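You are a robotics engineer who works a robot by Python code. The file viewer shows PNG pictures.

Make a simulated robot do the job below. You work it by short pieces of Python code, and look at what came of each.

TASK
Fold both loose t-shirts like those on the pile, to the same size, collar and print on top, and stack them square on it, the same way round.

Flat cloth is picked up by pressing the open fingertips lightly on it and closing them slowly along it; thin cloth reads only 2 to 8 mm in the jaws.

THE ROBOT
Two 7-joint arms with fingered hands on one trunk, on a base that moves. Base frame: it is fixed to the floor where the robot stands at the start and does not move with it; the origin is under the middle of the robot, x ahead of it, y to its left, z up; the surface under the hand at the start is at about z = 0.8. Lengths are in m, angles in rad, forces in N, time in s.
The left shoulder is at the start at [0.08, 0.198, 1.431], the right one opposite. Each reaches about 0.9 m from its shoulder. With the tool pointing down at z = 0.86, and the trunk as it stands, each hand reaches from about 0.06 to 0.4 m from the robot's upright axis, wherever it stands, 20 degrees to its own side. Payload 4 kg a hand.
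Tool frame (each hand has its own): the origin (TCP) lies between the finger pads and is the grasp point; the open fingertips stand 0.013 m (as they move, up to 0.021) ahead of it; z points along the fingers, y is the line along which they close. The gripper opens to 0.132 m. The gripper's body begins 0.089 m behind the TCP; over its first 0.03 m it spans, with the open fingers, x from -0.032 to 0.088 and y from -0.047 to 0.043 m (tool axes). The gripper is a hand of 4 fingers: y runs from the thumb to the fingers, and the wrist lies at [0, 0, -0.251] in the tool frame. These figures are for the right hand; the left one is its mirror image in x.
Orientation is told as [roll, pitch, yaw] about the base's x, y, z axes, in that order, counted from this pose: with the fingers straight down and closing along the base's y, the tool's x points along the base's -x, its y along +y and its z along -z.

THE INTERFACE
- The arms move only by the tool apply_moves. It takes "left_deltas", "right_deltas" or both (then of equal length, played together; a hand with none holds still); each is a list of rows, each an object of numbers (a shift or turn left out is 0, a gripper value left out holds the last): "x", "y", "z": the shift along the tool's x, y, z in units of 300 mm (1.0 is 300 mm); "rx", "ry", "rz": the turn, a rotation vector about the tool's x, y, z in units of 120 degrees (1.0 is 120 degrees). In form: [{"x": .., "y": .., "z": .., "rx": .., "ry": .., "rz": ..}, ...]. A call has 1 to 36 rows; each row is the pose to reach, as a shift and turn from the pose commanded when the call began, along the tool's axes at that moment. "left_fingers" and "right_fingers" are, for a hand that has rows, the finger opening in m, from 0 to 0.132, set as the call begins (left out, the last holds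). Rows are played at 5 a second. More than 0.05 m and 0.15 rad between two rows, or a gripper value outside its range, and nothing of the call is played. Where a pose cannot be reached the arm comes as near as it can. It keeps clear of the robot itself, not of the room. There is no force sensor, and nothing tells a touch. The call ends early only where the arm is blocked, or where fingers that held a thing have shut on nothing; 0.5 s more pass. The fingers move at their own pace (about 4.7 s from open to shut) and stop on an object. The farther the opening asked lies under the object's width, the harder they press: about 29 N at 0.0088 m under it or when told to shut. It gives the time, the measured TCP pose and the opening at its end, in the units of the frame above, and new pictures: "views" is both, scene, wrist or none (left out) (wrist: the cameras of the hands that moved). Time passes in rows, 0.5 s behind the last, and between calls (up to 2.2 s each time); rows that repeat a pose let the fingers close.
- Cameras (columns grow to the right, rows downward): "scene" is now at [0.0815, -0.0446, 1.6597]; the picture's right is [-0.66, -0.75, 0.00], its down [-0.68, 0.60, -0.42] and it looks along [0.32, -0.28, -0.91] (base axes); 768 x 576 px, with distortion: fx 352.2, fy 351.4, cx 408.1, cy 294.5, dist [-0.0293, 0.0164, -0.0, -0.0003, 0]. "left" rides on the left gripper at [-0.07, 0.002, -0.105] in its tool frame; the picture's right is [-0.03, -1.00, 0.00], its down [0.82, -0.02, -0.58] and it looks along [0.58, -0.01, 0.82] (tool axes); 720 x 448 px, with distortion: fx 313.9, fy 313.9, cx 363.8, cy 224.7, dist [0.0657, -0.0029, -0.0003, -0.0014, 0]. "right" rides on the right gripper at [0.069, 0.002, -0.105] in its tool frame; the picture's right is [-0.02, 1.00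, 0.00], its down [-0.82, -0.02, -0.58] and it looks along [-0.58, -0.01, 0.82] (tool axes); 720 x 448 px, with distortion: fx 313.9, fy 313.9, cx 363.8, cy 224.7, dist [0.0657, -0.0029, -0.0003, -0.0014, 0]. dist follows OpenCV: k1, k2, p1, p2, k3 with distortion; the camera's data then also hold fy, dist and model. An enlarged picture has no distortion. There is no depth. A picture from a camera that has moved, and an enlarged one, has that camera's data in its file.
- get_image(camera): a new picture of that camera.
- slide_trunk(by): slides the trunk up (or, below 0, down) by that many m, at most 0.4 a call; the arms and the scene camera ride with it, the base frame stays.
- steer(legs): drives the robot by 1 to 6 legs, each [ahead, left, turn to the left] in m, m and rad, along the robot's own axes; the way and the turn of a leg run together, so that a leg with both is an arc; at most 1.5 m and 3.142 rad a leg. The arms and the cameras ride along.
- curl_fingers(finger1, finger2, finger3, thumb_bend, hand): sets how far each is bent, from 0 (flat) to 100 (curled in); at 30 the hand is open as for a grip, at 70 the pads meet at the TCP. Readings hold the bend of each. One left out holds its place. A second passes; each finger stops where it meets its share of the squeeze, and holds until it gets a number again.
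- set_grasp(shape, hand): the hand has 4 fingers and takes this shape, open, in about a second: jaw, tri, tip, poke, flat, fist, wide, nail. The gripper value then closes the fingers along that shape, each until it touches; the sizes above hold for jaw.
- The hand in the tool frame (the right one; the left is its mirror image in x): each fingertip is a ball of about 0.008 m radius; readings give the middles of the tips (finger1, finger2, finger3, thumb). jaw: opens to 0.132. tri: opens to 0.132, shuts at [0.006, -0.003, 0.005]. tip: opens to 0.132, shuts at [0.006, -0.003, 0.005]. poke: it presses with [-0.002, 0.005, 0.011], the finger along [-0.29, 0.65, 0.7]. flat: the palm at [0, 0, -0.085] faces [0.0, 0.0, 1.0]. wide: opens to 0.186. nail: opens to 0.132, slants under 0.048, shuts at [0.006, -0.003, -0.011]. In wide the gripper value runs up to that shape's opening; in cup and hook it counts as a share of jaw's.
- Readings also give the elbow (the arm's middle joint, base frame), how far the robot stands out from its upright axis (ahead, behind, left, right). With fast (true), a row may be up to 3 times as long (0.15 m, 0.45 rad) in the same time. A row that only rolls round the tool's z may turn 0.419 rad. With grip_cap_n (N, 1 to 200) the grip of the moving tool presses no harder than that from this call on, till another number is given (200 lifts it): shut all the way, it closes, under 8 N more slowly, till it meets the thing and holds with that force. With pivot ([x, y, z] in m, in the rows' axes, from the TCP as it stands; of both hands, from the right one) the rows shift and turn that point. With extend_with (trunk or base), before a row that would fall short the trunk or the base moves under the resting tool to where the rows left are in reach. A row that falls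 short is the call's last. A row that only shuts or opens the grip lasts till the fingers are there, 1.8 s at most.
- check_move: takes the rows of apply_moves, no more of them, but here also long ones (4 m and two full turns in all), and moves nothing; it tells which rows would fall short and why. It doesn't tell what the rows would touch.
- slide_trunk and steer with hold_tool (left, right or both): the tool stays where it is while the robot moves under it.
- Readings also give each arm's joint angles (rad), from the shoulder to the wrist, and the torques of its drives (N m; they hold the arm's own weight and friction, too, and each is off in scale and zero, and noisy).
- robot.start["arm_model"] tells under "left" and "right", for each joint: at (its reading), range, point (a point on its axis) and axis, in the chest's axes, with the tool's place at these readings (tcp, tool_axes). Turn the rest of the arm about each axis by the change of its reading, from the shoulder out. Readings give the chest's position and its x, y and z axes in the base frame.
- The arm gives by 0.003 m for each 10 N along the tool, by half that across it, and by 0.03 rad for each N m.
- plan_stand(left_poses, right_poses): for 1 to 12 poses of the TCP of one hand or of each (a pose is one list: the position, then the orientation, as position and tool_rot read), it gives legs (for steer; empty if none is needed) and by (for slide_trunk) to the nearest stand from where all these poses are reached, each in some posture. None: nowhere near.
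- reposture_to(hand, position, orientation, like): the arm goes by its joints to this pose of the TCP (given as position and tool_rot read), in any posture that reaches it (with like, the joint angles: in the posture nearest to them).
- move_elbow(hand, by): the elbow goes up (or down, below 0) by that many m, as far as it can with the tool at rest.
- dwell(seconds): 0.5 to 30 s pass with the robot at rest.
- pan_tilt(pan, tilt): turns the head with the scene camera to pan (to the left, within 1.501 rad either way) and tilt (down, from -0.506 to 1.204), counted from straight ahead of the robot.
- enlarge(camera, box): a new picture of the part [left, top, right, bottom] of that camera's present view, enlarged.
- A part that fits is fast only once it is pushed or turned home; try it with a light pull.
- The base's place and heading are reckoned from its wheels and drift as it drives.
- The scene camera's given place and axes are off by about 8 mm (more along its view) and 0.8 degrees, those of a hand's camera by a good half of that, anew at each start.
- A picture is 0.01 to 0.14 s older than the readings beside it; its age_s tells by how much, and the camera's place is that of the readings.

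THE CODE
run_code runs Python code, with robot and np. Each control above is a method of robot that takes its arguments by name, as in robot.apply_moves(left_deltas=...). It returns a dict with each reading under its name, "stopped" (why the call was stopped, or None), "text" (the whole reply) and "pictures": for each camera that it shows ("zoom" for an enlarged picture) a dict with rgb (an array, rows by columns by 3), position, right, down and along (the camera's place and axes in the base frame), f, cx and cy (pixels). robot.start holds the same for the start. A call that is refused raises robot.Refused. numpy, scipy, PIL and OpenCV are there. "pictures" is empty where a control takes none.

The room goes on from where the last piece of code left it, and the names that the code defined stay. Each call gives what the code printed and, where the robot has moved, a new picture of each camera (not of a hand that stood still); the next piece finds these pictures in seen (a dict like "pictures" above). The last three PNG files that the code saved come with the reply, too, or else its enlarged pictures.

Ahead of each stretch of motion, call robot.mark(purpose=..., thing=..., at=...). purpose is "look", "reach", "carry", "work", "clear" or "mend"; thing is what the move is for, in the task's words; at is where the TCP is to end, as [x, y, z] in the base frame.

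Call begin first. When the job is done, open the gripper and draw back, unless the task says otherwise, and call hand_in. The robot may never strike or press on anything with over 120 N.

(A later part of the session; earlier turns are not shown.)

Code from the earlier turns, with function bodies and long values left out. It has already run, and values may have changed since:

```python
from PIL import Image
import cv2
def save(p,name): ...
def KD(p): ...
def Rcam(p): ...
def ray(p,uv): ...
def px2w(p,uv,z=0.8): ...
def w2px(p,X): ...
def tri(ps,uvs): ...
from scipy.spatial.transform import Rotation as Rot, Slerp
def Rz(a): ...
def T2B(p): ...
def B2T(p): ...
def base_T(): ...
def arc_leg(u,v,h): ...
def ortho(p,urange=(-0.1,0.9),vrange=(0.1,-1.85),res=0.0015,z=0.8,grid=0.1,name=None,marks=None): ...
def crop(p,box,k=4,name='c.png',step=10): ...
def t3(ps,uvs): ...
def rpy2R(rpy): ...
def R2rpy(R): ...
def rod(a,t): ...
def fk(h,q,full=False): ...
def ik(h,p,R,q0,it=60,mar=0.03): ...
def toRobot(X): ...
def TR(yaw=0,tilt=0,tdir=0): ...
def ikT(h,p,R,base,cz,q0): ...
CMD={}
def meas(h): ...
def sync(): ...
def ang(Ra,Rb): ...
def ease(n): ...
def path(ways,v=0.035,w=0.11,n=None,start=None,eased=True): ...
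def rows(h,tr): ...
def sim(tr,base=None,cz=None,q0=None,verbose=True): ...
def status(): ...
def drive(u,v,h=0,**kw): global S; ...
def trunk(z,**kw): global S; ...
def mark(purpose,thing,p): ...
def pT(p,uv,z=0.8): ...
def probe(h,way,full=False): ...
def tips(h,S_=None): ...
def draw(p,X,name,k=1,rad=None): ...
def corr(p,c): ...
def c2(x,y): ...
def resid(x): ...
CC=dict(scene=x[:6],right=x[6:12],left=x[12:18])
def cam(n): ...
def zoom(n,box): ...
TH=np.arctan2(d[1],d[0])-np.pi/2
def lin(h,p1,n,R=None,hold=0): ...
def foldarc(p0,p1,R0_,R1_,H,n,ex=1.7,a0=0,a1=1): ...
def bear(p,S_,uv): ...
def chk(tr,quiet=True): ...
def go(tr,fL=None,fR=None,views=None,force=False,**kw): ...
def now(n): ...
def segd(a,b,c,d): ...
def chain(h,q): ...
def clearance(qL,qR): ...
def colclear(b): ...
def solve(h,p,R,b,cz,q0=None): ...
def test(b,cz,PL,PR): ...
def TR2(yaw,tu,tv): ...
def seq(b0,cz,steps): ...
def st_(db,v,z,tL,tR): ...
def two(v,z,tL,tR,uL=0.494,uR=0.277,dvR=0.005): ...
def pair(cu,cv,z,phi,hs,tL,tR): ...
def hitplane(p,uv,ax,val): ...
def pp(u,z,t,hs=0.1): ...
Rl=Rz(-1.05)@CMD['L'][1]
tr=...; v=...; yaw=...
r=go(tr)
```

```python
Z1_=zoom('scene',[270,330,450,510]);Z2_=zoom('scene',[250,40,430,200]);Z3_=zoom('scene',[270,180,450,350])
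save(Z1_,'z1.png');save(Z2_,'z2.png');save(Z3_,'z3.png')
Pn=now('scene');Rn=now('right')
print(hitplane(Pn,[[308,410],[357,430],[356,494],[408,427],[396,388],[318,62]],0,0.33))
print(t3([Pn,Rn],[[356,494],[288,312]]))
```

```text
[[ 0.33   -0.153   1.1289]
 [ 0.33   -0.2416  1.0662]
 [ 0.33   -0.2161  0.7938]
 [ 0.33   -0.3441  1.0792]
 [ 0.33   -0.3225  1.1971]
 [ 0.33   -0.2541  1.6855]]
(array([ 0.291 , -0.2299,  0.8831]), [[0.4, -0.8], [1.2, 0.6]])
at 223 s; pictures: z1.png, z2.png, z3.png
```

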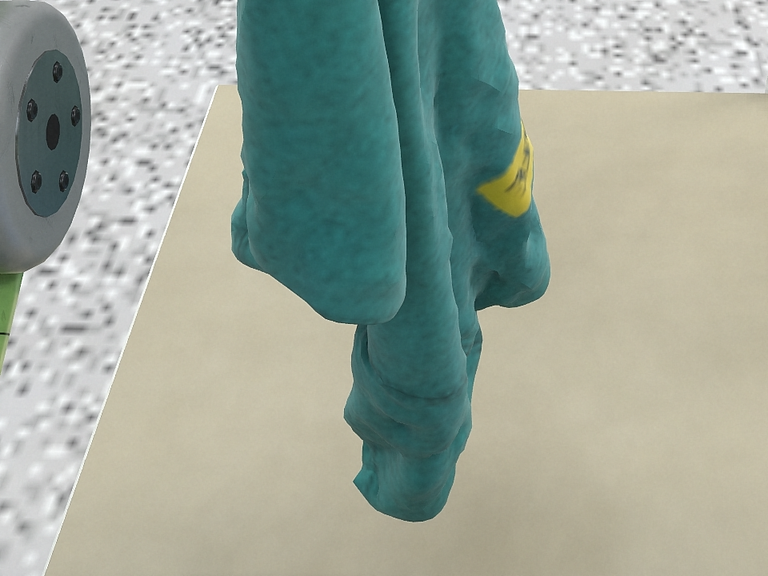

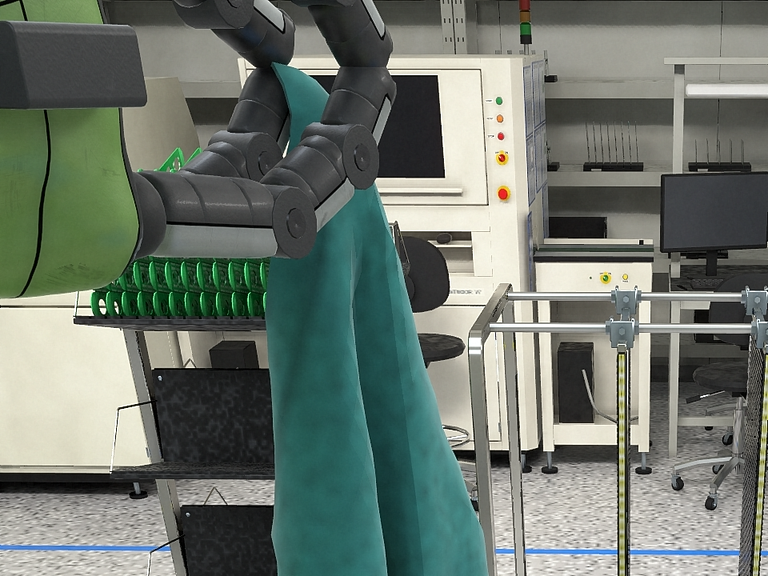

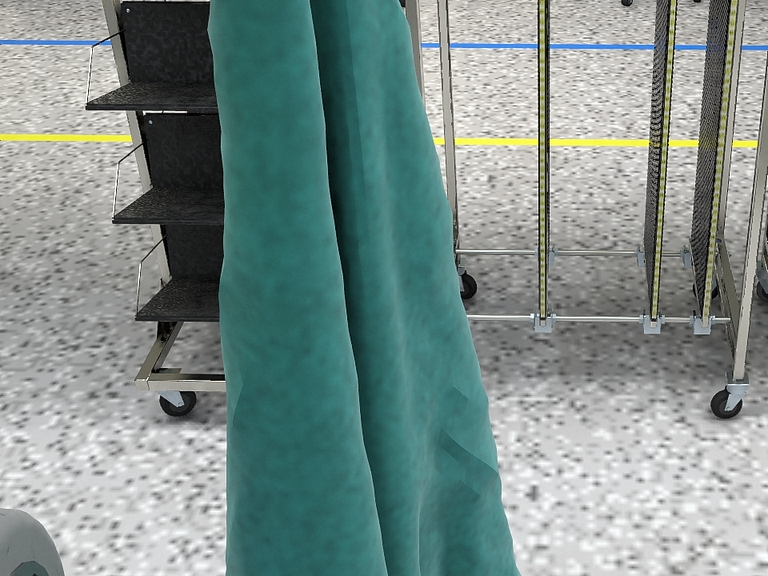

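```python
ZA=zoom('scene',[290,370,380,440]);save(ZA,'z1.png')
r=robot.pan_tilt(pan=0.75,tilt=0.8); S=dict(r)
Pb=corr(r['pictures']['scene'],CC['scene']); print(B2T(Pb['position']),B2T(Pn['position']))
c=w2px(Pb,T2B([0.28,-0.19,1.18]))[0]; print(c)
ZB=zoom('scene',[int(c[0]-70),int(c[1]-55),int(c[0]+70),int(c[1]+50)]);save(ZB,'z2.png')
```

```text
[-0.1112 -0.2876  1.6818] [-0.0832 -0.3496  1.6986]
[525.5642 351.2216]
at 224 s; pictures: scene, z1.png, z2.png
```

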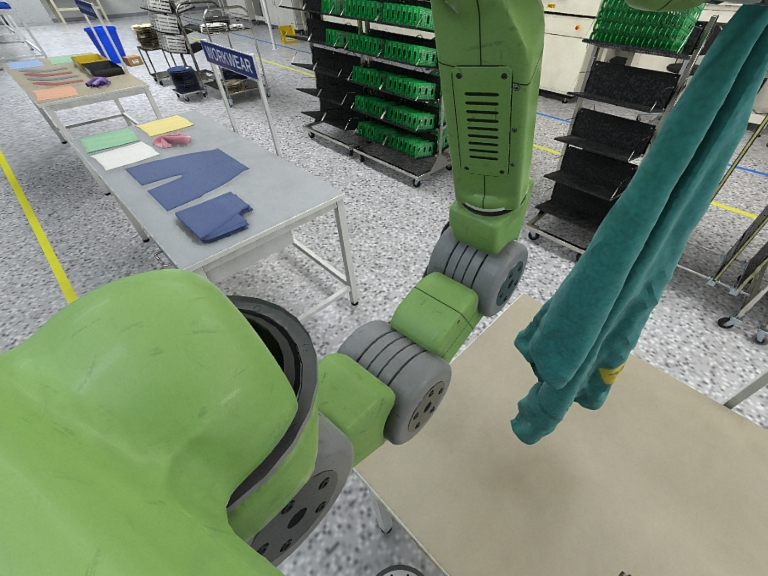

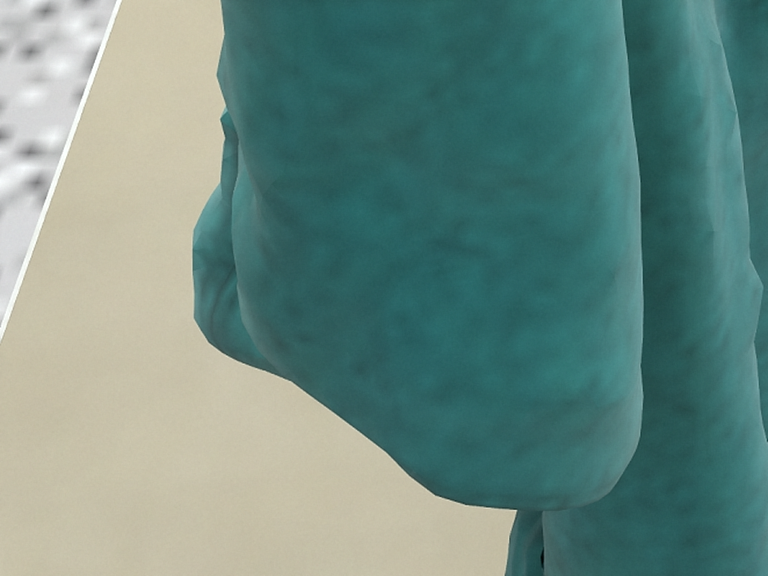

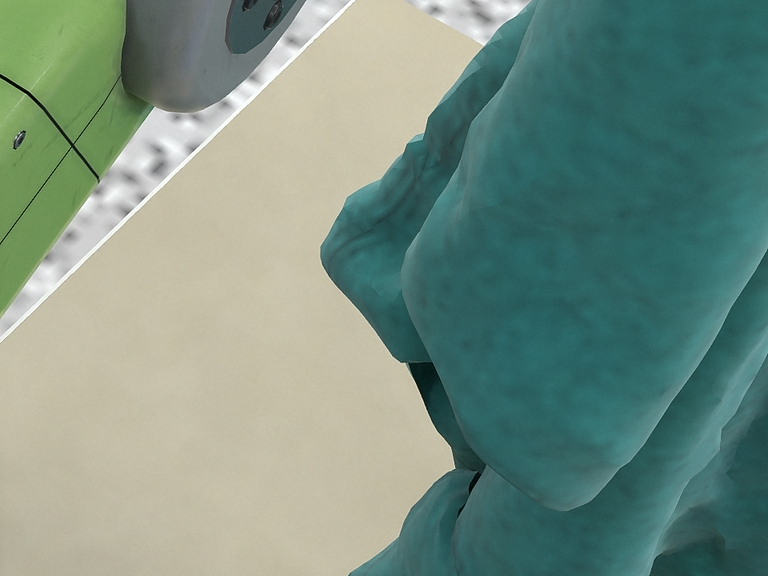

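```python
ZB2=zoom('scene',[490,300,690,460]);save(ZB2,'z1.png')
ZB3=zoom('scene',[570,330,660,420]);save(ZB3,'z2.png')
ZR=zoom('right',[0,240,300,448]);save(ZR,'z3.png')
print('seam bump',t3([ZA,ZB],[[195,315],[321,250]]),t3([ZA,ZB],[[221,113],[420,135]]))
print('lobe bottom',t3([ZA,ZB],[[436,494],[478,458]]),t3([ZA,ZB],[[590,502],[580,508]]))
```

```text
seam bump (array([ 0.4093, -0.125 ,  1.0228]), [[2.6, 7.0], [0.5, -4.8]]) (array([ 0.3976, -0.1497,  1.1256]), [[-0.9, -2.1], [-0.2, 1.6]])
lobe bottom (array([ 0.2445, -0.2391,  1.1914]), [[4.5, 12.9], [1.2, -9.0]]) (array([ 0.2417, -0.2694,  1.1984]), [[-0.3, -1.0], [-0.2, 0.7]])
at 224 s; pictures: z1.png, z2.png, z3.png
```

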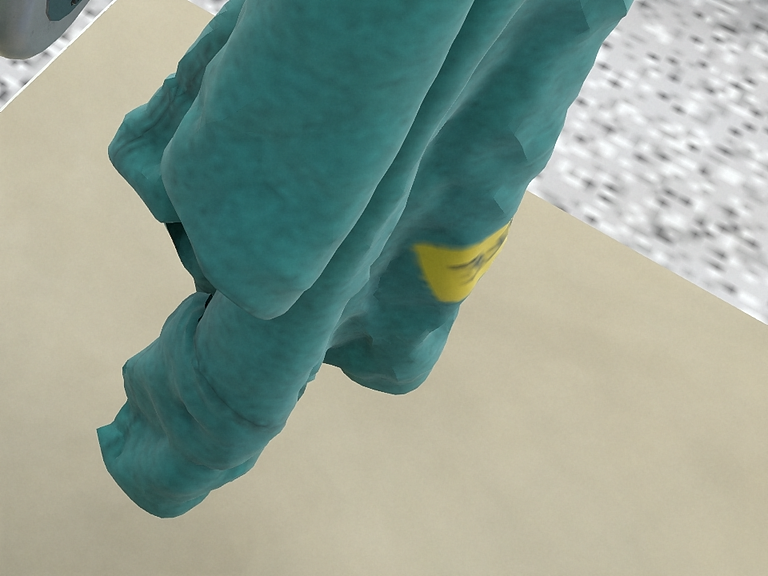

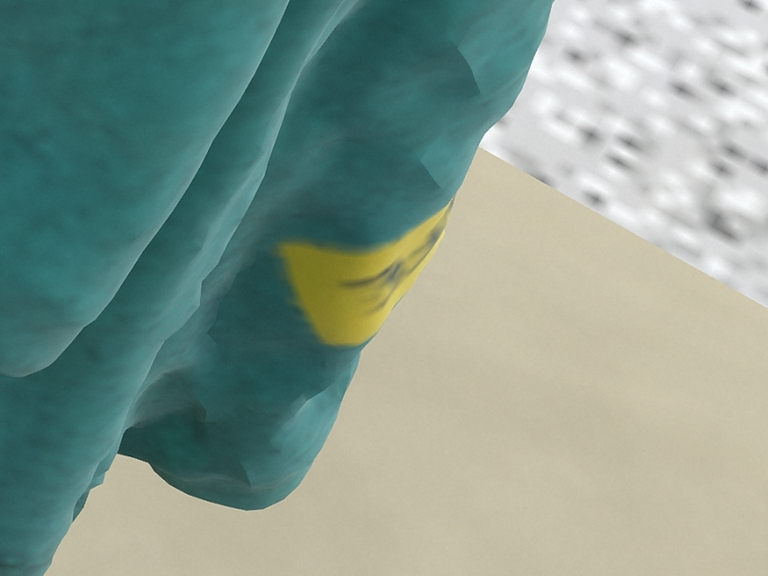

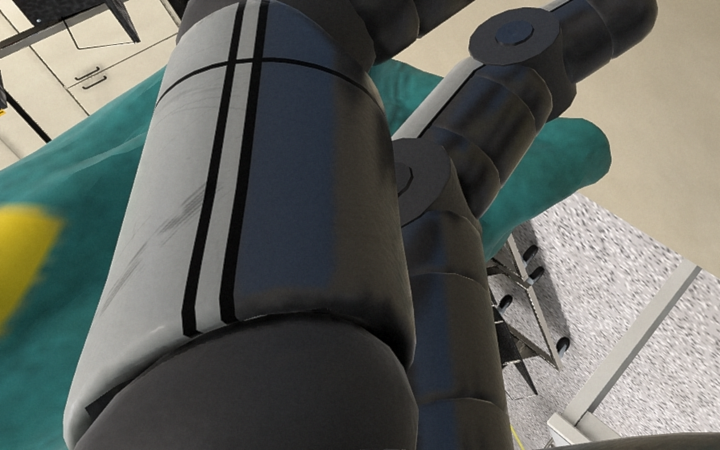

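```python
print('lobe left',t3([ZA,ZB],[[238,290],[402,275]]))
print('print',t3([Z1_,ZB3],[[477,190],[279,243]]))
def AZ(az,tilt,roll=0): 
    return TR(az,tilt,az)@Rot.from_euler('z',roll).as_matrix()
for az,p in ((0.8,[0.16,-0.42,1.14]),(0.6,[0.16,-0.42,1.14]),(0.7,[0.19,-0.42,1.14])):
    tr=path({'R':[([0.17,-0.47,1.06],AZ(az*0.6,0.8,-0.7)),(p,AZ(az,1.1))]}); sim(tr); print(len(tr['R']),chk(tr))
```

```text
lobe left (array([ 0.2968, -0.1869,  1.1814]), [[5.9, 20.3], [2.7, -13.5]])
print (array([ 0.4355, -0.2991,  1.0637]), [[-0.9, -1.8], [-0.2, 4.5]])
R maxerr 0.0835 at 11/12 dq 0.59 zmin 1.10 [-0.44 -0.8   0.5   2.54  2.83  1.51  0.9 ]
right hand would fall short: row 5, 6, 7, 8, 9, 10, 11, 12 (row 5: joint 4, 5 at its end (1 is at the shoulder); short by 0.014 m and 0.105 rad; the last pose is in reach with the trunk moved by -0.05 m; with extend_with the robot looks for a place from which the rows are in reach)
12 False
R maxerr 0.0446 at 11/13 dq 0.45 zmin 1.12 [-0.5  -0.98  0.45  2.54  2.83  1.09  1.23]
right hand would fall short: row 7, 8, 9, 10, 11, 12, 13 (row 7: joint 4, 5 at its end (1 is at the shoulder); short by 0.011 m and 0.105 rad; another posture of the arm reaches the last pose; with extend_with the robot looks for a place from which the rows are in reach)
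13 False
R maxerr 0.0675 at 11/12 dq 0.47 zmin 1.11 [-0.35 -0.62  0.39  2.54  2.83  1.59  0.87]
right hand would fall short: row 6, 7, 8, 9, 10, 11, 12 (row 6: joint 4, 5 at its end (1 is at the shoulder); short by 0.018 m and 0.14 rad; another posture of the arm reaches the last pose; with extend_with the robot looks for a place from which the rows are in reach)
12 False
at 224 s; pictures: scene
```

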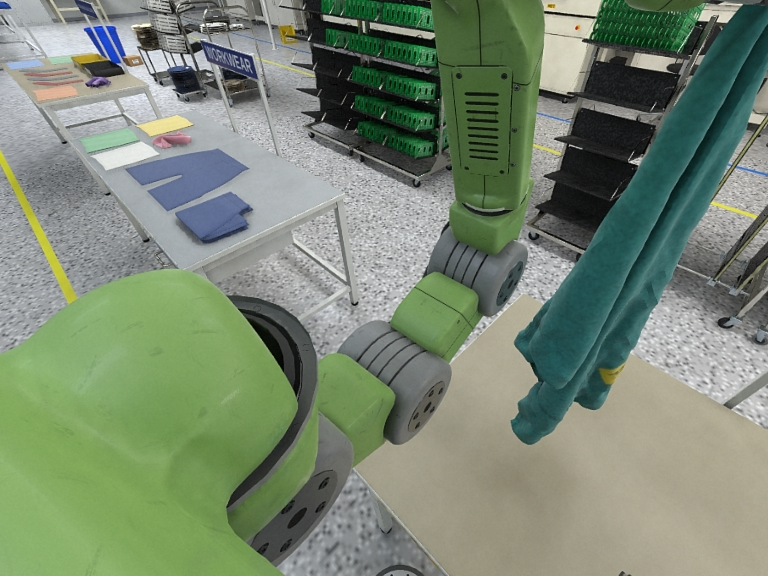

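```python
for az,tl,p in ((0.6,1.15,[0.28,-0.43,1.13]),(0.45,1.15,[0.28,-0.42,1.13]),(0.3,1.15,[0.28,-0.40,1.13]),(0.45,1.0,[0.28,-0.42,1.14])):
    tr=path({'R':[([0.22,-0.47,1.05],AZ(az*0.5,0.8,-0.7)),(p,AZ(az,tl))],'L':[([0.42,-0.265,1.69],CMD['L'][1]),([0.48,-0.28,1.69],CMD['L'][1])]}); sim(tr); print(len(tr['R']),chk(tr))
```

```text
R maxerr 0.0682 at 12/13 dq 0.43 zmin 1.09 [-0.24 -0.16 -0.01  2.54  2.83  1.6   0.88]
L maxerr 0.0250 at 12/13 dq 0.28 zmin 1.35 [-0.08  1.42 -0.06  1.79  2.83  1.99 -0.66]
left hand would fall short: row 5, 6, 7, 8, 9, 10, 11, 12, 13 (row 5: joint 5 at its end (1 is at the shoulder); short by 0.009 m and 0.0 rad; another posture of the arm reaches the last pose; with extend_with the robot looks for a place from which the rows are in reach)
right hand would fall short: row 8, 9, 10, 11, 12, 13 (row 8: joint 4, 5 at its end (1 is at the shoulder); short by 0.02 m and 0.122 rad; another posture of the arm reaches the last pose; with extend_with the robot looks for a place from which the rows are in reach)
13 False
R maxerr 0.0340 at 13/14 dq 0.48 zmin 1.09 [-0.3  -0.23 -0.07  2.54  2.83  1.33  1.1 ]
L maxerr 0.0250 at 13/14 dq 0.37 zmin 1.35 [-0.08  1.43 -0.08  1.8   2.83  1.99 -0.66]
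left hand would fall short: row 5, 6, 7, 8, 9, 10, 11, 12, 13, 14 (row 5: joint 5 at its end (1 is at the shoulder); short by 0.003 m and 0.0 rad; another posture of the arm reaches the last pose; with extend_with the robot looks for a place from which the rows are in reach)
right hand would fall short: row 9, 10, 11, 12, 13, 14 (row 9: joint 5 at its end (1 is at the shoulder); short by 0.006 m and 0.035 rad; another posture of the arm reaches the last pose; with extend_with the robot looks for a place from which the rows are in reach)
14 False
R maxerr 0.0001 at 10/14 dq 0.16 zmin 1.12 [-0.37 -0.65  0.57  2.14  2.78  1.08  1.35]
L maxerr 0.0250 at 13/14 dq 0.38 zmin 1.35 [-0.08  1.41 -0.05  1.78  2.83  1.99 -0.66]
left hand would fall short: row 6, 7, 8, 9, 10, 11, 12, 13, 14 (row 6: joint 5 at its end (1 is at the shoulder); short by 0.015 m and 0.0 rad; another posture of the arm reaches the last pose; with extend_with the robot looks for a place from which the rows are in reach)
14 False
R maxerr 0.0098 at 12/13 dq 0.44 zmin 1.09 [-0.18 -0.12 -0.03  2.54  2.83  1.71  0.86]
L maxerr 0.0250 at 12/13 dq 0.35 zmin 1.35 [-0.08  1.43 -0.09  1.81  2.83  1.99 -0.66]
left hand would fall short: row 5, 6, 7, 8, 9, 10, 11, 12, 13 (row 5: joint 5 at its end (1 is at the shoulder); short by 0.004 m and 0.0 rad; another posture of the arm reaches the last pose; with extend_with the robot looks for a place from which the rows are in reach)
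right hand would fall short: row 11, 12, 13 (row 11: joint 4, 5 at its end (1 is at the shoulder); short by 0.01 m and 0.052 rad; another posture of the arm reaches the last pose; with extend_with the robot looks for a place from which the rows are in reach)
13 False
at 224 s; pictures: scene
```

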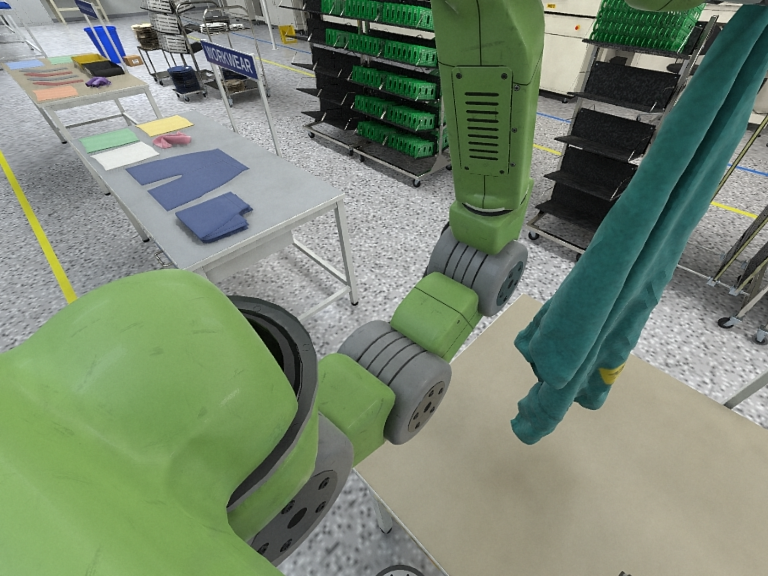

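```python
RL=Rz(0.15)@CMD['L'][1]
for az,tl,p in ((0.3,1.25,[0.28,-0.38,1.10]),(0.25,1.2,[0.28,-0.38,1.10]),(0.3,1.15,[0.28,-0.38,1.11])):
    tr=path({'R':[([0.22,-0.46,1.04],AZ(az*0.4,0.8,-0.7)),(p,AZ(az,tl))],'L':[([0.42,-0.265,1.69],Rz(0.08)@CMD['L'][1]),([0.48,-0.28,1.69],RL)]}); sim(tr); ok=chk(tr); print(len(tr['R']),ok)
    if ok: break
```

```text
R maxerr 0.0000 at 12/15 dq 0.16 zmin 1.11 [-0.46 -0.63  0.45  2.08  2.71  0.77  1.61]
L maxerr 0.0003 at 8/15 dq 0.05 zmin 1.35 [-0.12  1.21  0.32  1.56  2.77  1.87 -0.61]
15 True
at 224 s; pictures: scene
```

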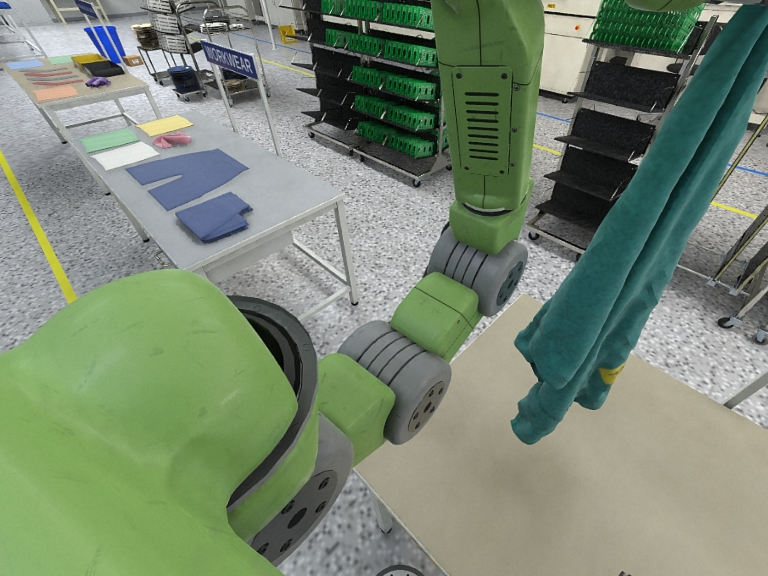

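```python
mark('reach','teal t-shirt, second hem corner',[0.28,-0.38,1.10])
r=go(tr,fR=0.12); status()
r=robot.pan_tilt(pan=0.0,tilt=0.75); S=dict(r)
Rn=now('right'); Image.fromarray(Rn['rgb'][::-1,::-1]).save('a.png')
```

```text
t 228.9 base [-0.21  -0.344 -0.008] chest 1.4227 stopped None
L [ 0.4808 -0.2796  1.6903] err [0.8 0.4 0.3] 0.003 w 0.0 tipz [0.0056, 0.006, 0.0051, 0.0071] q [-0.117, 1.183, 0.379, 1.531, 2.772, 1.869, -0.606]
R [ 0.2801 -0.3793  1.1006] err [0.1 0.7 0.6] 0.003 w 0.1206 tipz [0.0059, 0.0046, 0.0049, 0.0053] q [-0.473, -0.627, 0.438, 2.093, 2.684, 0.785, 1.618]
at 231 s; pictures: scene, right, left, a.png
```

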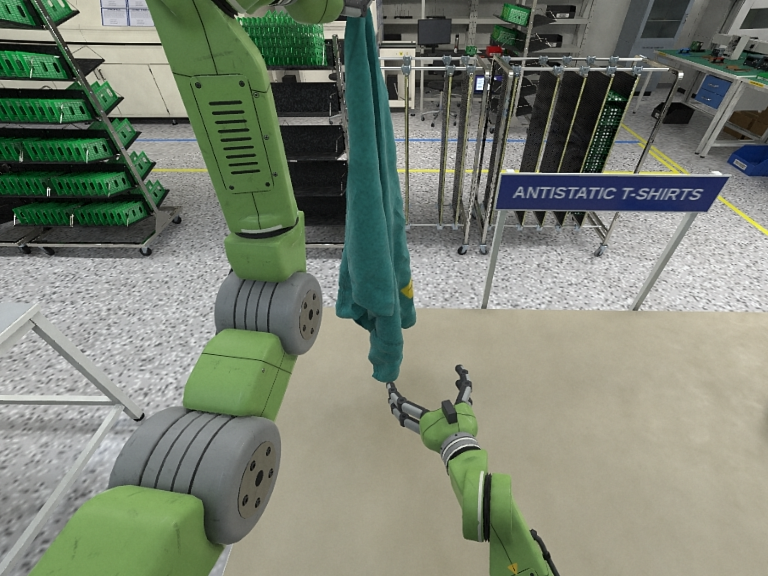

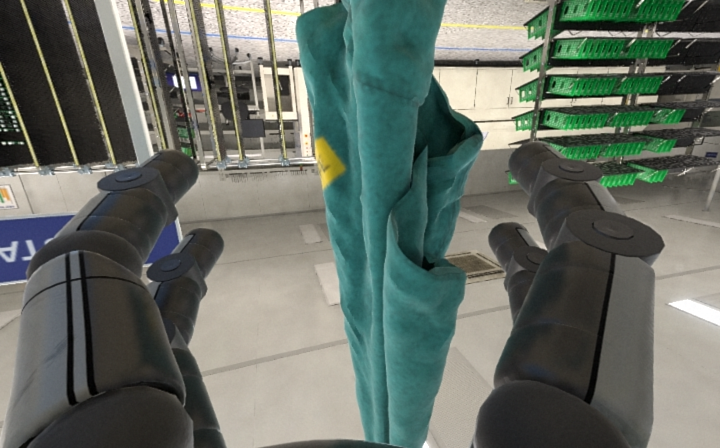

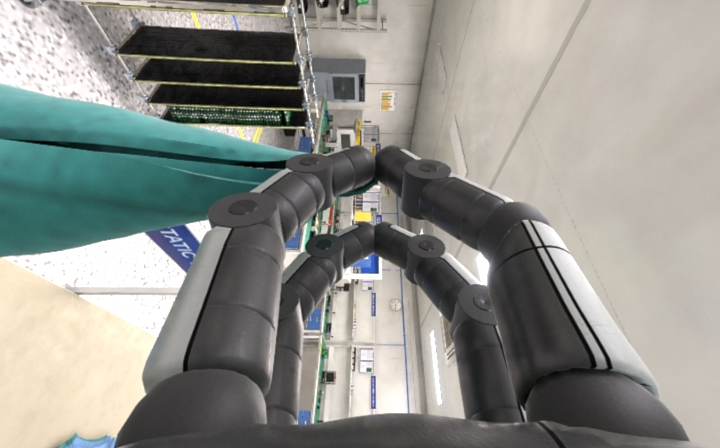

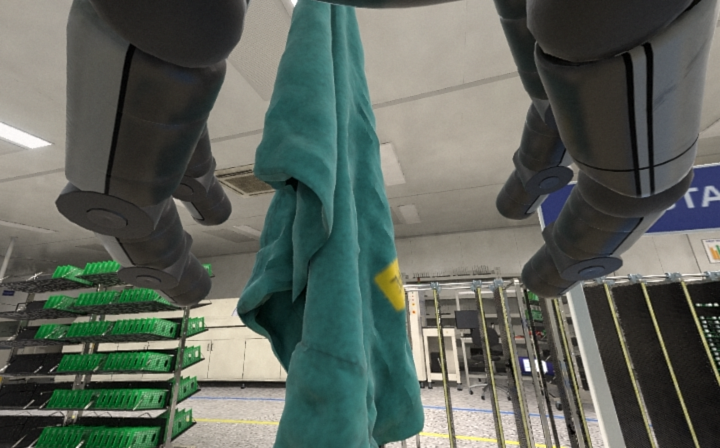

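```python
def flip(p):
    q=dict(p);H,W=p['rgb'].shape[:2];q['rgb']=np.ascontiguousarray(p['rgb'][::-1,::-1]);q['right']=-np.array(p['right']);q['down']=-np.array(p['down']);q['cx']=W-1-p['cx'];q['cy']=H-1-p['cy'];return q
def enh(p,name,g=1.6):
    a=p['rgb'].astype(np.float32); l=cv2.cvtColor(p['rgb'],cv2.COLOR_RGB2LAB); l[...,0]=cv2.createCLAHE(2.5,(4,4)).apply(l[...,0]); Image.fromarray(cv2.cvtColor(l,cv2.COLOR_LAB2RGB)).save(name)
ZR=flip(zoom('right',[345,200,505,320])); enh(ZR,'z1.png')
ZR2=flip(zoom('right',[290,60,530,330])); enh(ZR2,'z2.png')
ZS=zoom('scene',[315,260,435,350]); enh(ZS,'z3.png')
```

```text
at 231 s; pictures: z1.png, z2.png, z3.png
```

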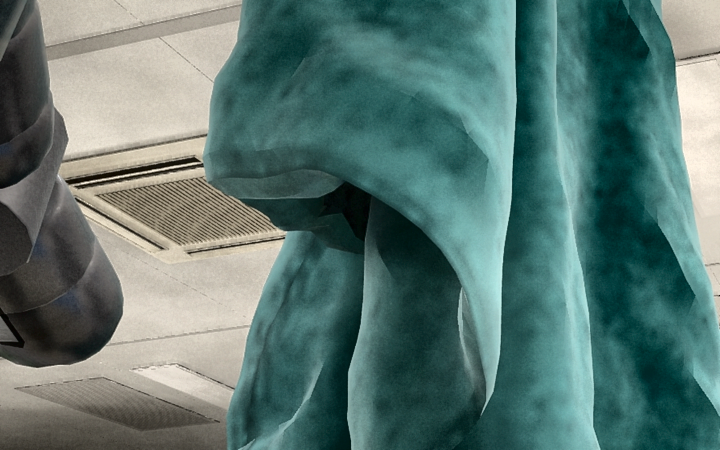

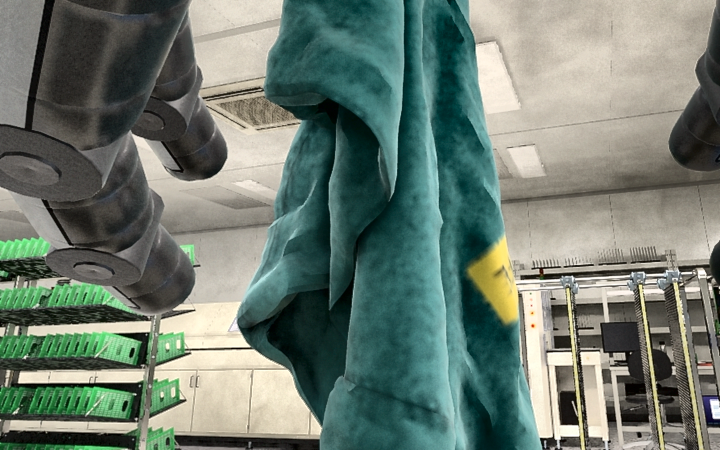

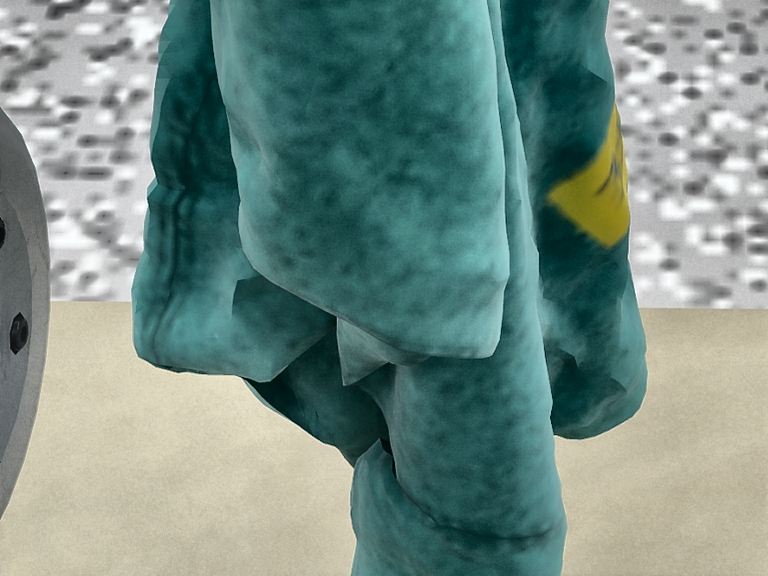

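```python
Ap=np.array([0.481,-0.262,1.69])
for nm,a,b in (('left end',[206,178],[243,255]),('right bottom',[487,405],[492,356]),('mid',[330,172],[340,318])):
    X,e=t3([ZR,ZS],[a,b]); print(nm,X,e,np.linalg.norm(X-Ap))
X,e=t3([ZR2,ZS],[[331,311],[344,385]]);print('cascade tip',X,e,np.linalg.norm(X-Ap))
X,e=t3([ZR2,ZS],[[464,268],[547,195]]);print('print',X,e,np.linalg.norm(X-Ap))
# points of the curl, on the sphere of the hem's length about the held corner
o=B2T(ZR['position']);print(o)
for uv in ([206,178],[240,197],[285,230],[312,232],[360,252]):
    d=(ray(ZR,[uv])@Rz(TH))[0];d/=np.linalg.norm(d)
    print(uv,[(o+d*t).round(3).tolist() for R_ in (0.49,0.50) for t in [min(np.roots([1,2*d@(o-Ap),(o-Ap)@(o-Ap)-R_**2]).real)]])
```

```text
left end [ 0.4066 -0.2335  1.2064] [[3.4, -0.7], [-2.5, 1.3]] 0.4901010086418521
right bottom [ 0.4264 -0.3068  1.1416] [[4.1, -1.0], [-2.9, 1.0]] 0.5529635786593853
mid [ 0.3947 -0.2698  1.1957] [[-24.0, 4.1], [17.7, -8.5]] 0.5018243242616582
cascade tip [ 0.4669 -0.25    1.0831] [[-0.0, -0.0], [0.1, -0.2]] 0.6071421104630985
print [ 0.5362 -0.3211  1.1139] [[1.8, -0.4], [-3.4, 0.8]] 0.581780216395939
[ 0.1578 -0.4117  1.0673]
[206, 178] [[0.407, -0.232, 1.207], [0.392, -0.243, 1.198]]
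[240, 197] [[0.417, -0.236, 1.205], [0.402, -0.247, 1.197]]
[285, 230] [[0.437, -0.239, 1.203], [0.419, -0.25, 1.194]]
[312, 232] [[0.44, -0.246, 1.202], [0.422, -0.256, 1.194]]
[360, 252] [[0.456, -0.253, 1.201], [0.436, -0.263, 1.192]]
at 231 s; pictures: none, as the robot has not moved
```

```python
for az,tl in ((-0.4,2.0),(-0.3,1.9),(-0.4,1.8)):
    Rg=AZ(az,tl); g=np.array([0.428,-0.243,1.195]); zt=Rg[:,2]
    pre=g-0.05*zt-[0,0,0.05]
    tr=path({'R':[([0.30,-0.30,1.10],AZ(az*0.6,1.45)),(pre,Rg),(g-[0,0,0.035]-0.015*zt,Rg),(g,Rg)]}); q=sim(tr); print(pre,len(tr['R']),chk(tr),clearance(np.array(S['left_joint angles']),q['R']))
    print(np.array(chain('R',q['R'])).round(2)+[-0.21,-0.344,1.4227])
```

```text
R maxerr 0.0154 at 9/13 dq 0.40 zmin 1.04 [-0.84  0.71 -0.19  0.9   0.62  1.59  2.95]
right hand would fall short: row 10, 11 (row 10: joint 7 at its end (1 is at the shoulder); short by 0.009 m and 0.035 rad; another posture of the arm reaches the last pose; with extend_with the robot looks for a place from which the rows are in reach)
[ 0.3861 -0.2253  1.1242] 13 False 0.14487584631451256
[[-0.13   -0.544   1.4227]
 [-0.06   -0.454   1.2927]
 [ 0.02   -0.374   1.1727]
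 [ 0.22   -0.154   1.0927]
 [ 0.37   -0.214   1.1627]
 [ 0.43   -0.234   1.1927]]
R maxerr 0.0013 at 8/12 dq 0.31 zmin 1.05 [-0.84  0.58 -0.16  1.18  0.84  1.36  2.88]
[ 0.3828 -0.229   1.1288] 12 True 0.1494684028793944
[[-0.13   -0.544   1.4227]
 [-0.07   -0.474   1.2827]
 [ 0.     -0.394   1.1427]
 [ 0.2    -0.174   1.1127]
 [ 0.36   -0.214   1.1727]
 [ 0.43   -0.234   1.1927]]
R maxerr 0.0002 at 8/12 dq 0.29 zmin 1.08 [-0.87  0.51  0.12  0.97  0.91  1.5   2.74]
[ 0.3832 -0.224   1.1336] 12 True 0.12211925270285151
[[-0.13   -0.544   1.4227]
 [-0.08   -0.474   1.2727]
 [ 0.     -0.374   1.1627]
 [ 0.2    -0.144   1.1427]
 [ 0.36   -0.214   1.1827]
 [ 0.43   -0.234   1.1927]]
at 231 s; pictures: scene
```

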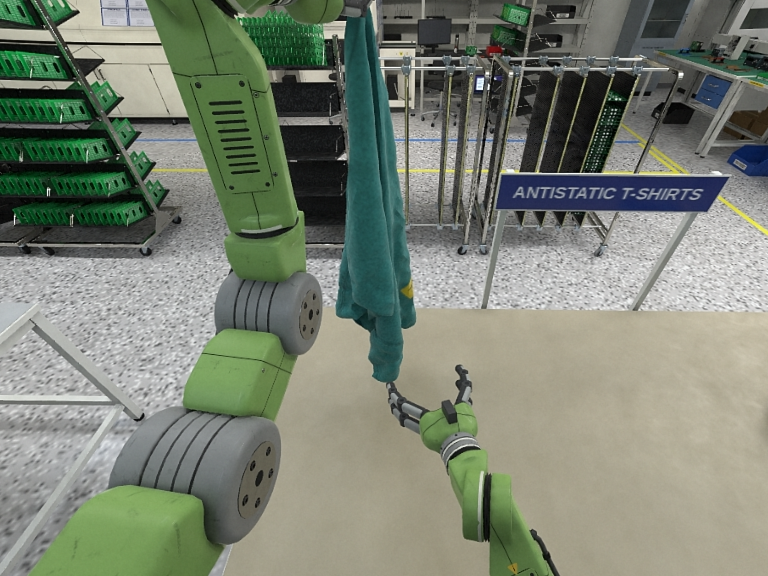

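```python
Rg=AZ(-0.35,1.88); pre=np.array([0.375,-0.226,1.13])
tr=path({'R':[([0.30,-0.30,1.10],AZ(-0.2,1.45)),(pre,Rg)]},n=15)
mark('reach','teal t-shirt, second hem corner',pre)
r=go(tr,fR=0.03); status()
ZR3=flip(zoom('right',[260,130,480,330])); enh(ZR3,'z1.png')
ZS3=zoom('scene',[315,260,435,370]); enh(ZS3,'z3.png')
```

```text
t 234.7 base [-0.21  -0.344 -0.008] chest 1.4226 stopped None
L [ 0.481  -0.2775  1.6899] err [ 1.   2.5 -0.1] 0.004 w 0.0 tipz [0.0056, 0.006, 0.0051, 0.0071] q [-0.117, 1.182, 0.382, 1.532, 2.77, 1.874, -0.606]
R [ 0.3754 -0.2247  1.1291] err [ 0.4  1.3 -0.9] 0.006 w 0.0292 tipz [0.0049, 0.005, 0.005, 0.0055] q [-0.965, 0.501, 0.009, 0.878, 0.719, 1.655, 2.901]
at 236 s; pictures: scene, right, z1.png, z3.png
```

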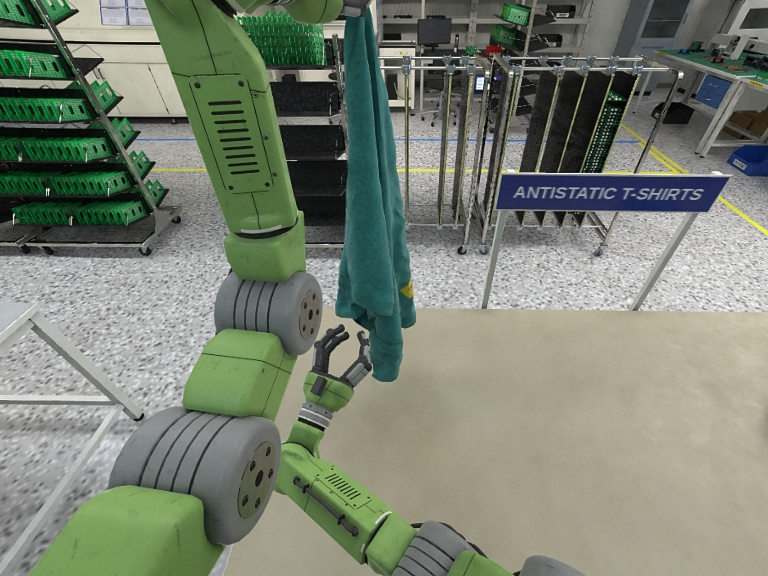

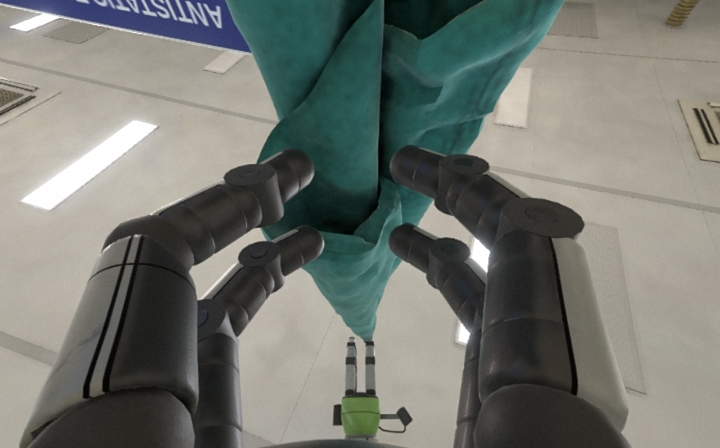

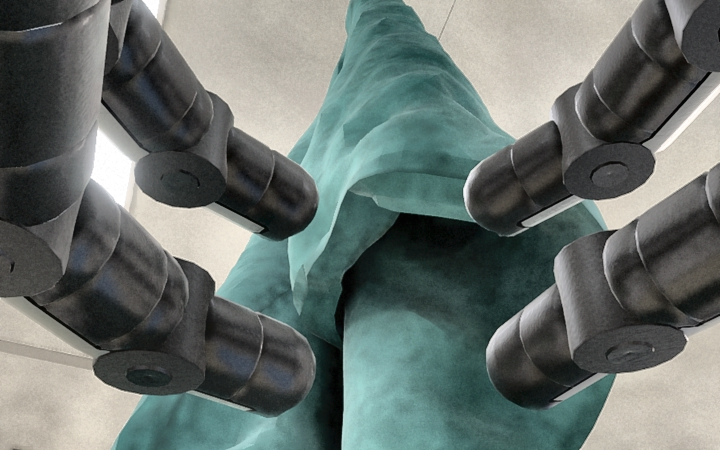

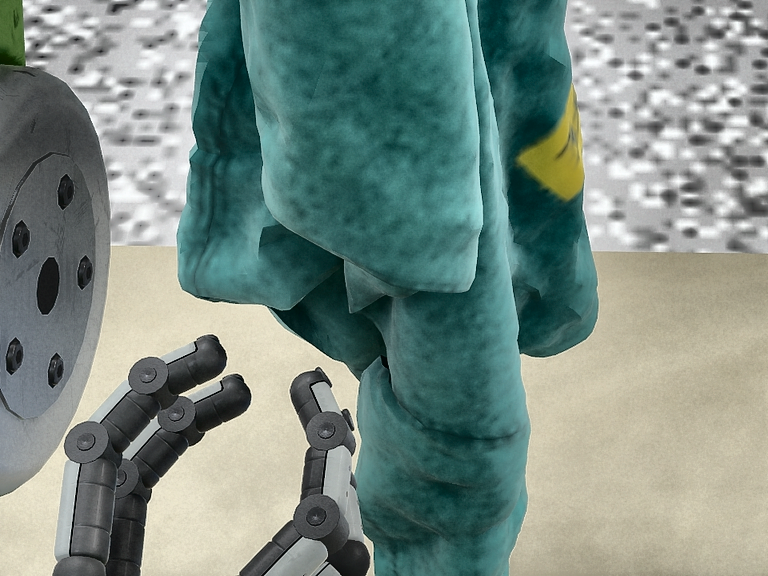

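```python
for nm,a,b in (('ridge',[206,178],[350,187]),('wall a',[285,230],[300,312]),('wall a2',[285,230],[297,275]),('wall a3',[240,197],[297,275]),('wall b',[360,252],[338,345]),('wall c',[330,247],[338,345]),('front',[342,180],[470,218])):
    X,e=t3([ZR,ZR3],[a,b]); print(nm,X,e,round(np.linalg.norm(X-Ap),3))
print(hitplane(ZR3,[[350,187],[325,235],[297,275],[300,312],[338,345],[345,275],[400,213],[470,218]],2,1.202))
print(B2T(tips('R')))
ZR4=flip(zoom('right',[350,160,420,260])); enh(ZR4,'z1.png')
```

```text
ridge [ 0.4122 -0.2283  1.2096] [[-0.2, -0.2], [0.0, 0.1]] 0.486
wall a [ 0.4631 -0.2261  1.211 ] [[9.6, 10.6], [-3.0, -12.5]] 0.481
wall a2 [ 0.4568 -0.2247  1.2138] [[-4.5, -4.4], [1.5, 5.2]] 0.478
wall a3 [ 0.449  -0.2203  1.2157] [[14.8, 15.3], [-4.2, -18.1]] 0.477
wall b [ 0.4745 -0.2443  1.2076] [[3.4, 3.9], [-1.2, -4.6]] 0.483
wall c [ 0.4661 -0.2409  1.2036] [[10.6, 12.9], [-3.4, -14.7]] 0.487
front [ 0.411  -0.2681  1.2046] [[-8.8, -8.7], [3.0, 9.6]] 0.49
[[ 0.4074 -0.2268  1.202 ]
 [ 0.4266 -0.2251  1.202 ]
 [ 0.4448 -0.2214  1.202 ]
 [ 0.46   -0.2269  1.202 ]
 [ 0.4709 -0.2437  1.202 ]
 [ 0.4398 -0.236   1.202 ]
 [ 0.4114 -0.2439  1.202 ]
 [ 0.4062 -0.2646  1.202 ]]
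[[ 0.3928 -0.2066  1.113 ]
 [ 0.3826 -0.2032  1.1478]
 [ 0.3676 -0.2447  1.1473]
 [ 0.3773 -0.2503  1.1138]]
at 236 s; pictures: z1.png
```

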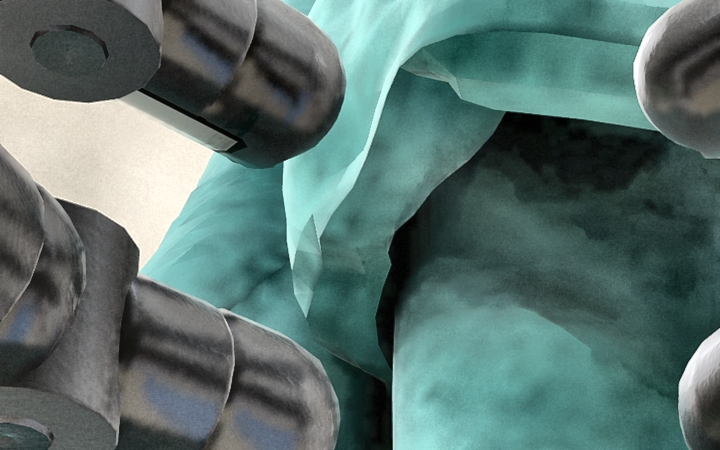

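```python
g=np.array([0.455,-0.221,1.213])
for az,tl,ro in ((-0.2,2.05,0),(-0.2,2.0,0),(-0.25,1.95,0),(-0.25,1.95,0.1),(-0.25,1.95,-0.1)):
    Rg=AZ(az,tl,ro)
    tr=path({'R':[([0.425,-0.218,1.148],Rg),([0.448,-0.219,1.178],Rg),(g,Rg)]},v=0.012,w=0.05); sim(tr)
    if chk(tr): break
print(az,tl,ro)
mark('reach','teal t-shirt, second hem corner',g)
r=go(tr,fR=0.024); status()
ZR5=flip(zoom('right',[260,130,480,330])); enh(ZR5,'z1.png')
ZS5=zoom('scene',[315,260,435,370]); enh(ZS5,'z3.png')
```

```text
R maxerr 0.0486 at 4/11 dq 0.32 zmin 1.05 [-0.81  0.68 -0.33  1.27  0.77  1.22  2.97]
right hand would fall short: row 3, 4, 5, 6, 7, 8, 9, 10, 11 (row 3: joint 7 at its end (1 is at the shoulder); short by 0.014 m and 0.052 rad; another posture of the arm reaches the last pose; with extend_with the robot looks for a place from which the rows are in reach)
R maxerr 0.0388 at 4/11 dq 0.32 zmin 1.05 [-0.81  0.69 -0.33  1.26  0.81  1.21  2.97]
right hand would fall short: row 3, 4, 5, 6, 7, 8, 9, 10, 11 (row 3: joint 7 at its end (1 is at the shoulder); short by 0.012 m and 0.035 rad; another posture of the arm reaches the last pose; with extend_with the robot looks for a place from which the rows are in reach)
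R maxerr 0.0248 at 4/11 dq 0.20 zmin 1.05 [-0.82  0.69 -0.21  1.09  0.79  1.29  2.97]
right hand would fall short: row 3, 4, 5, 6, 7, 8, 9, 10 (row 3: joint 7 at its end (1 is at the shoulder); short by 0.005 m and 0.017 rad; another posture of the arm reaches the last pose; with extend_with the robot looks for a place from which the rows are in reach)
R maxerr 0.0402 at 4/11 dq 0.35 zmin 1.05 [-0.83  0.73 -0.36  1.28  0.87  1.27  2.97]
right hand would fall short: row 3, 4, 5, 6, 7, 8, 9, 10, 11 (row 3: joint 7 at its end (1 is at the shoulder); short by 0.013 m and 0.035 rad; another posture of the arm reaches the last pose; with extend_with the robot looks for a place from which the rows are in reach)
R maxerr 0.0094 at 4/11 dq 0.19 zmin 1.05 [-0.81  0.69 -0.18  1.04  0.77  1.3   2.91]
-0.25 1.95 -0.1
t 238.2 base [-0.21  -0.344 -0.008] chest 1.4191 stopped None
L [ 0.4806 -0.2778  1.6902] err [0.6 2.2 0.2] 0.004 w 0.0 tipz [0.0056, 0.006, 0.0051, 0.0071] q [-0.117, 1.192, 0.382, 1.524, 2.768, 1.878, -0.607]
R [ 0.4558 -0.2198  1.2131] err [0.8 1.2 0.1] 0.004 w 0.0236 tipz [0.005, 0.0053, 0.0052, 0.0055] q [-0.82, 0.564, 0.08, 0.906, 0.763, 1.316, 2.899]
at 239 s; pictures: scene, right, z1.png, z3.png
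```

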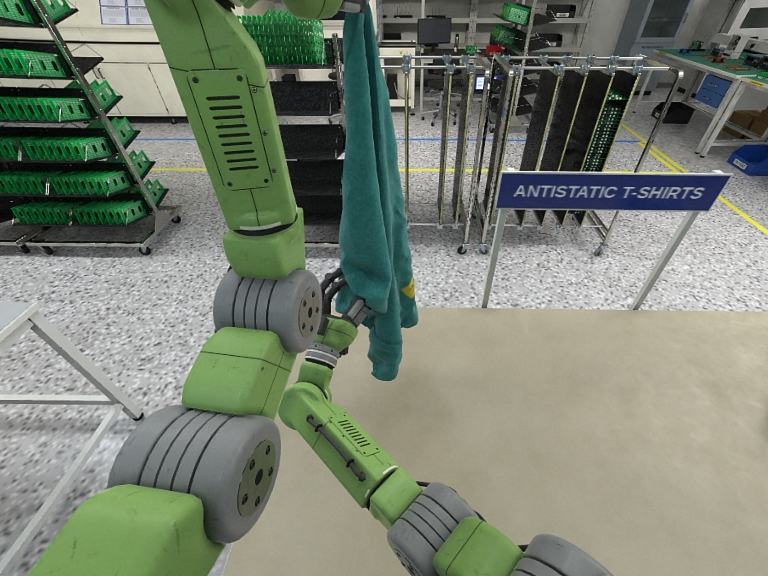

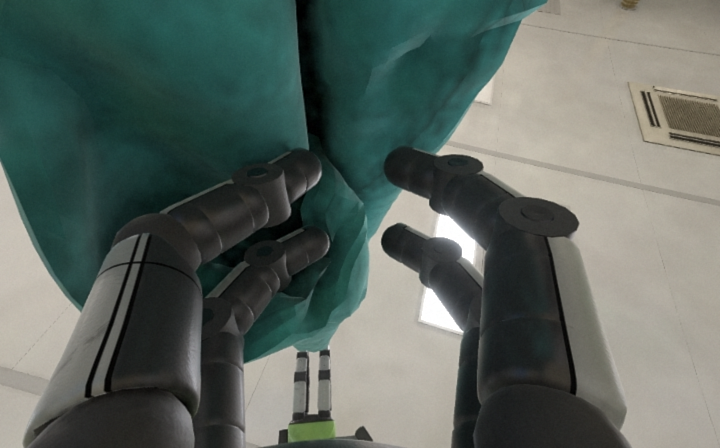

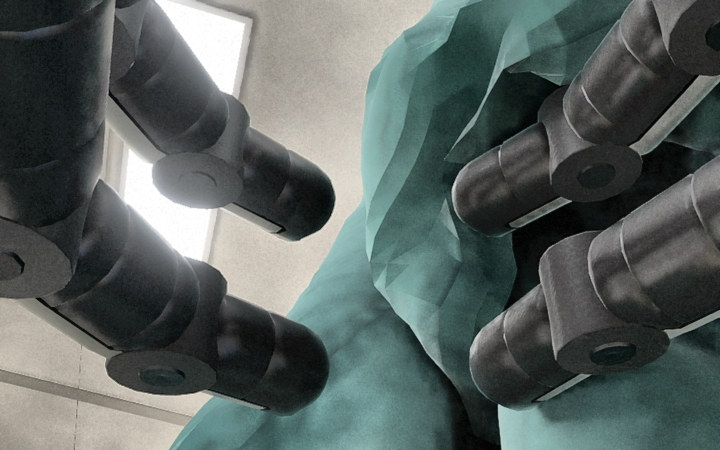

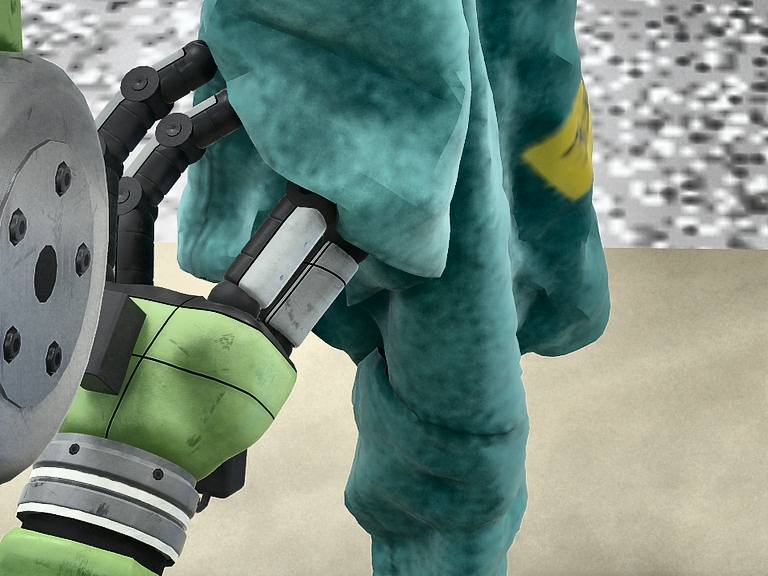

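```python
mark('work','teal t-shirt, take the second hem corner',g)
r=go({'R':lin('R',g+[0.007,-0.007,0.010],3,hold=3)},fR=0.0,views='wrist'); print(S['right_fingertips'])
enh(flip(corr(r['pictures']['right'],CC['right'])),'z1.png')
tr=path({'R':[([0.43,-0.215,1.225],Rg),([0.36,-0.23,1.235],Rg)]},v=0.02)
r=go(tr); status()
ZS5=zoom('scene',[300,240,440,370]); enh(ZS5,'z3.png')
```

```text
[[0.018, 0.0063, 0.0072], [-0.0177, 0.0054, 0.007], [-0.0178, -0.0058, 0.0072], [0.0182, -0.0029, 0.0059]]
t 242.8 base [-0.21  -0.344 -0.008] chest 1.4191 stopped None
L [ 0.4802 -0.2784  1.6904] err [0.2 1.6 0.4] 0.004 w 0.0 tipz [0.0056, 0.006, 0.0051, 0.0071] q [-0.117, 1.192, 0.38, 1.524, 2.77, 1.874, -0.607]
R [ 0.3595 -0.2293  1.2354] err [-0.5  0.7  0.4] 0.004 w 0.0 tipz [0.0058, 0.0056, 0.0058, 0.005] q [-0.958, 0.234, 0.239, 1.285, 0.848, 1.37, 2.611]
at 243 s; pictures: scene, right, z1.png, z3.png
```

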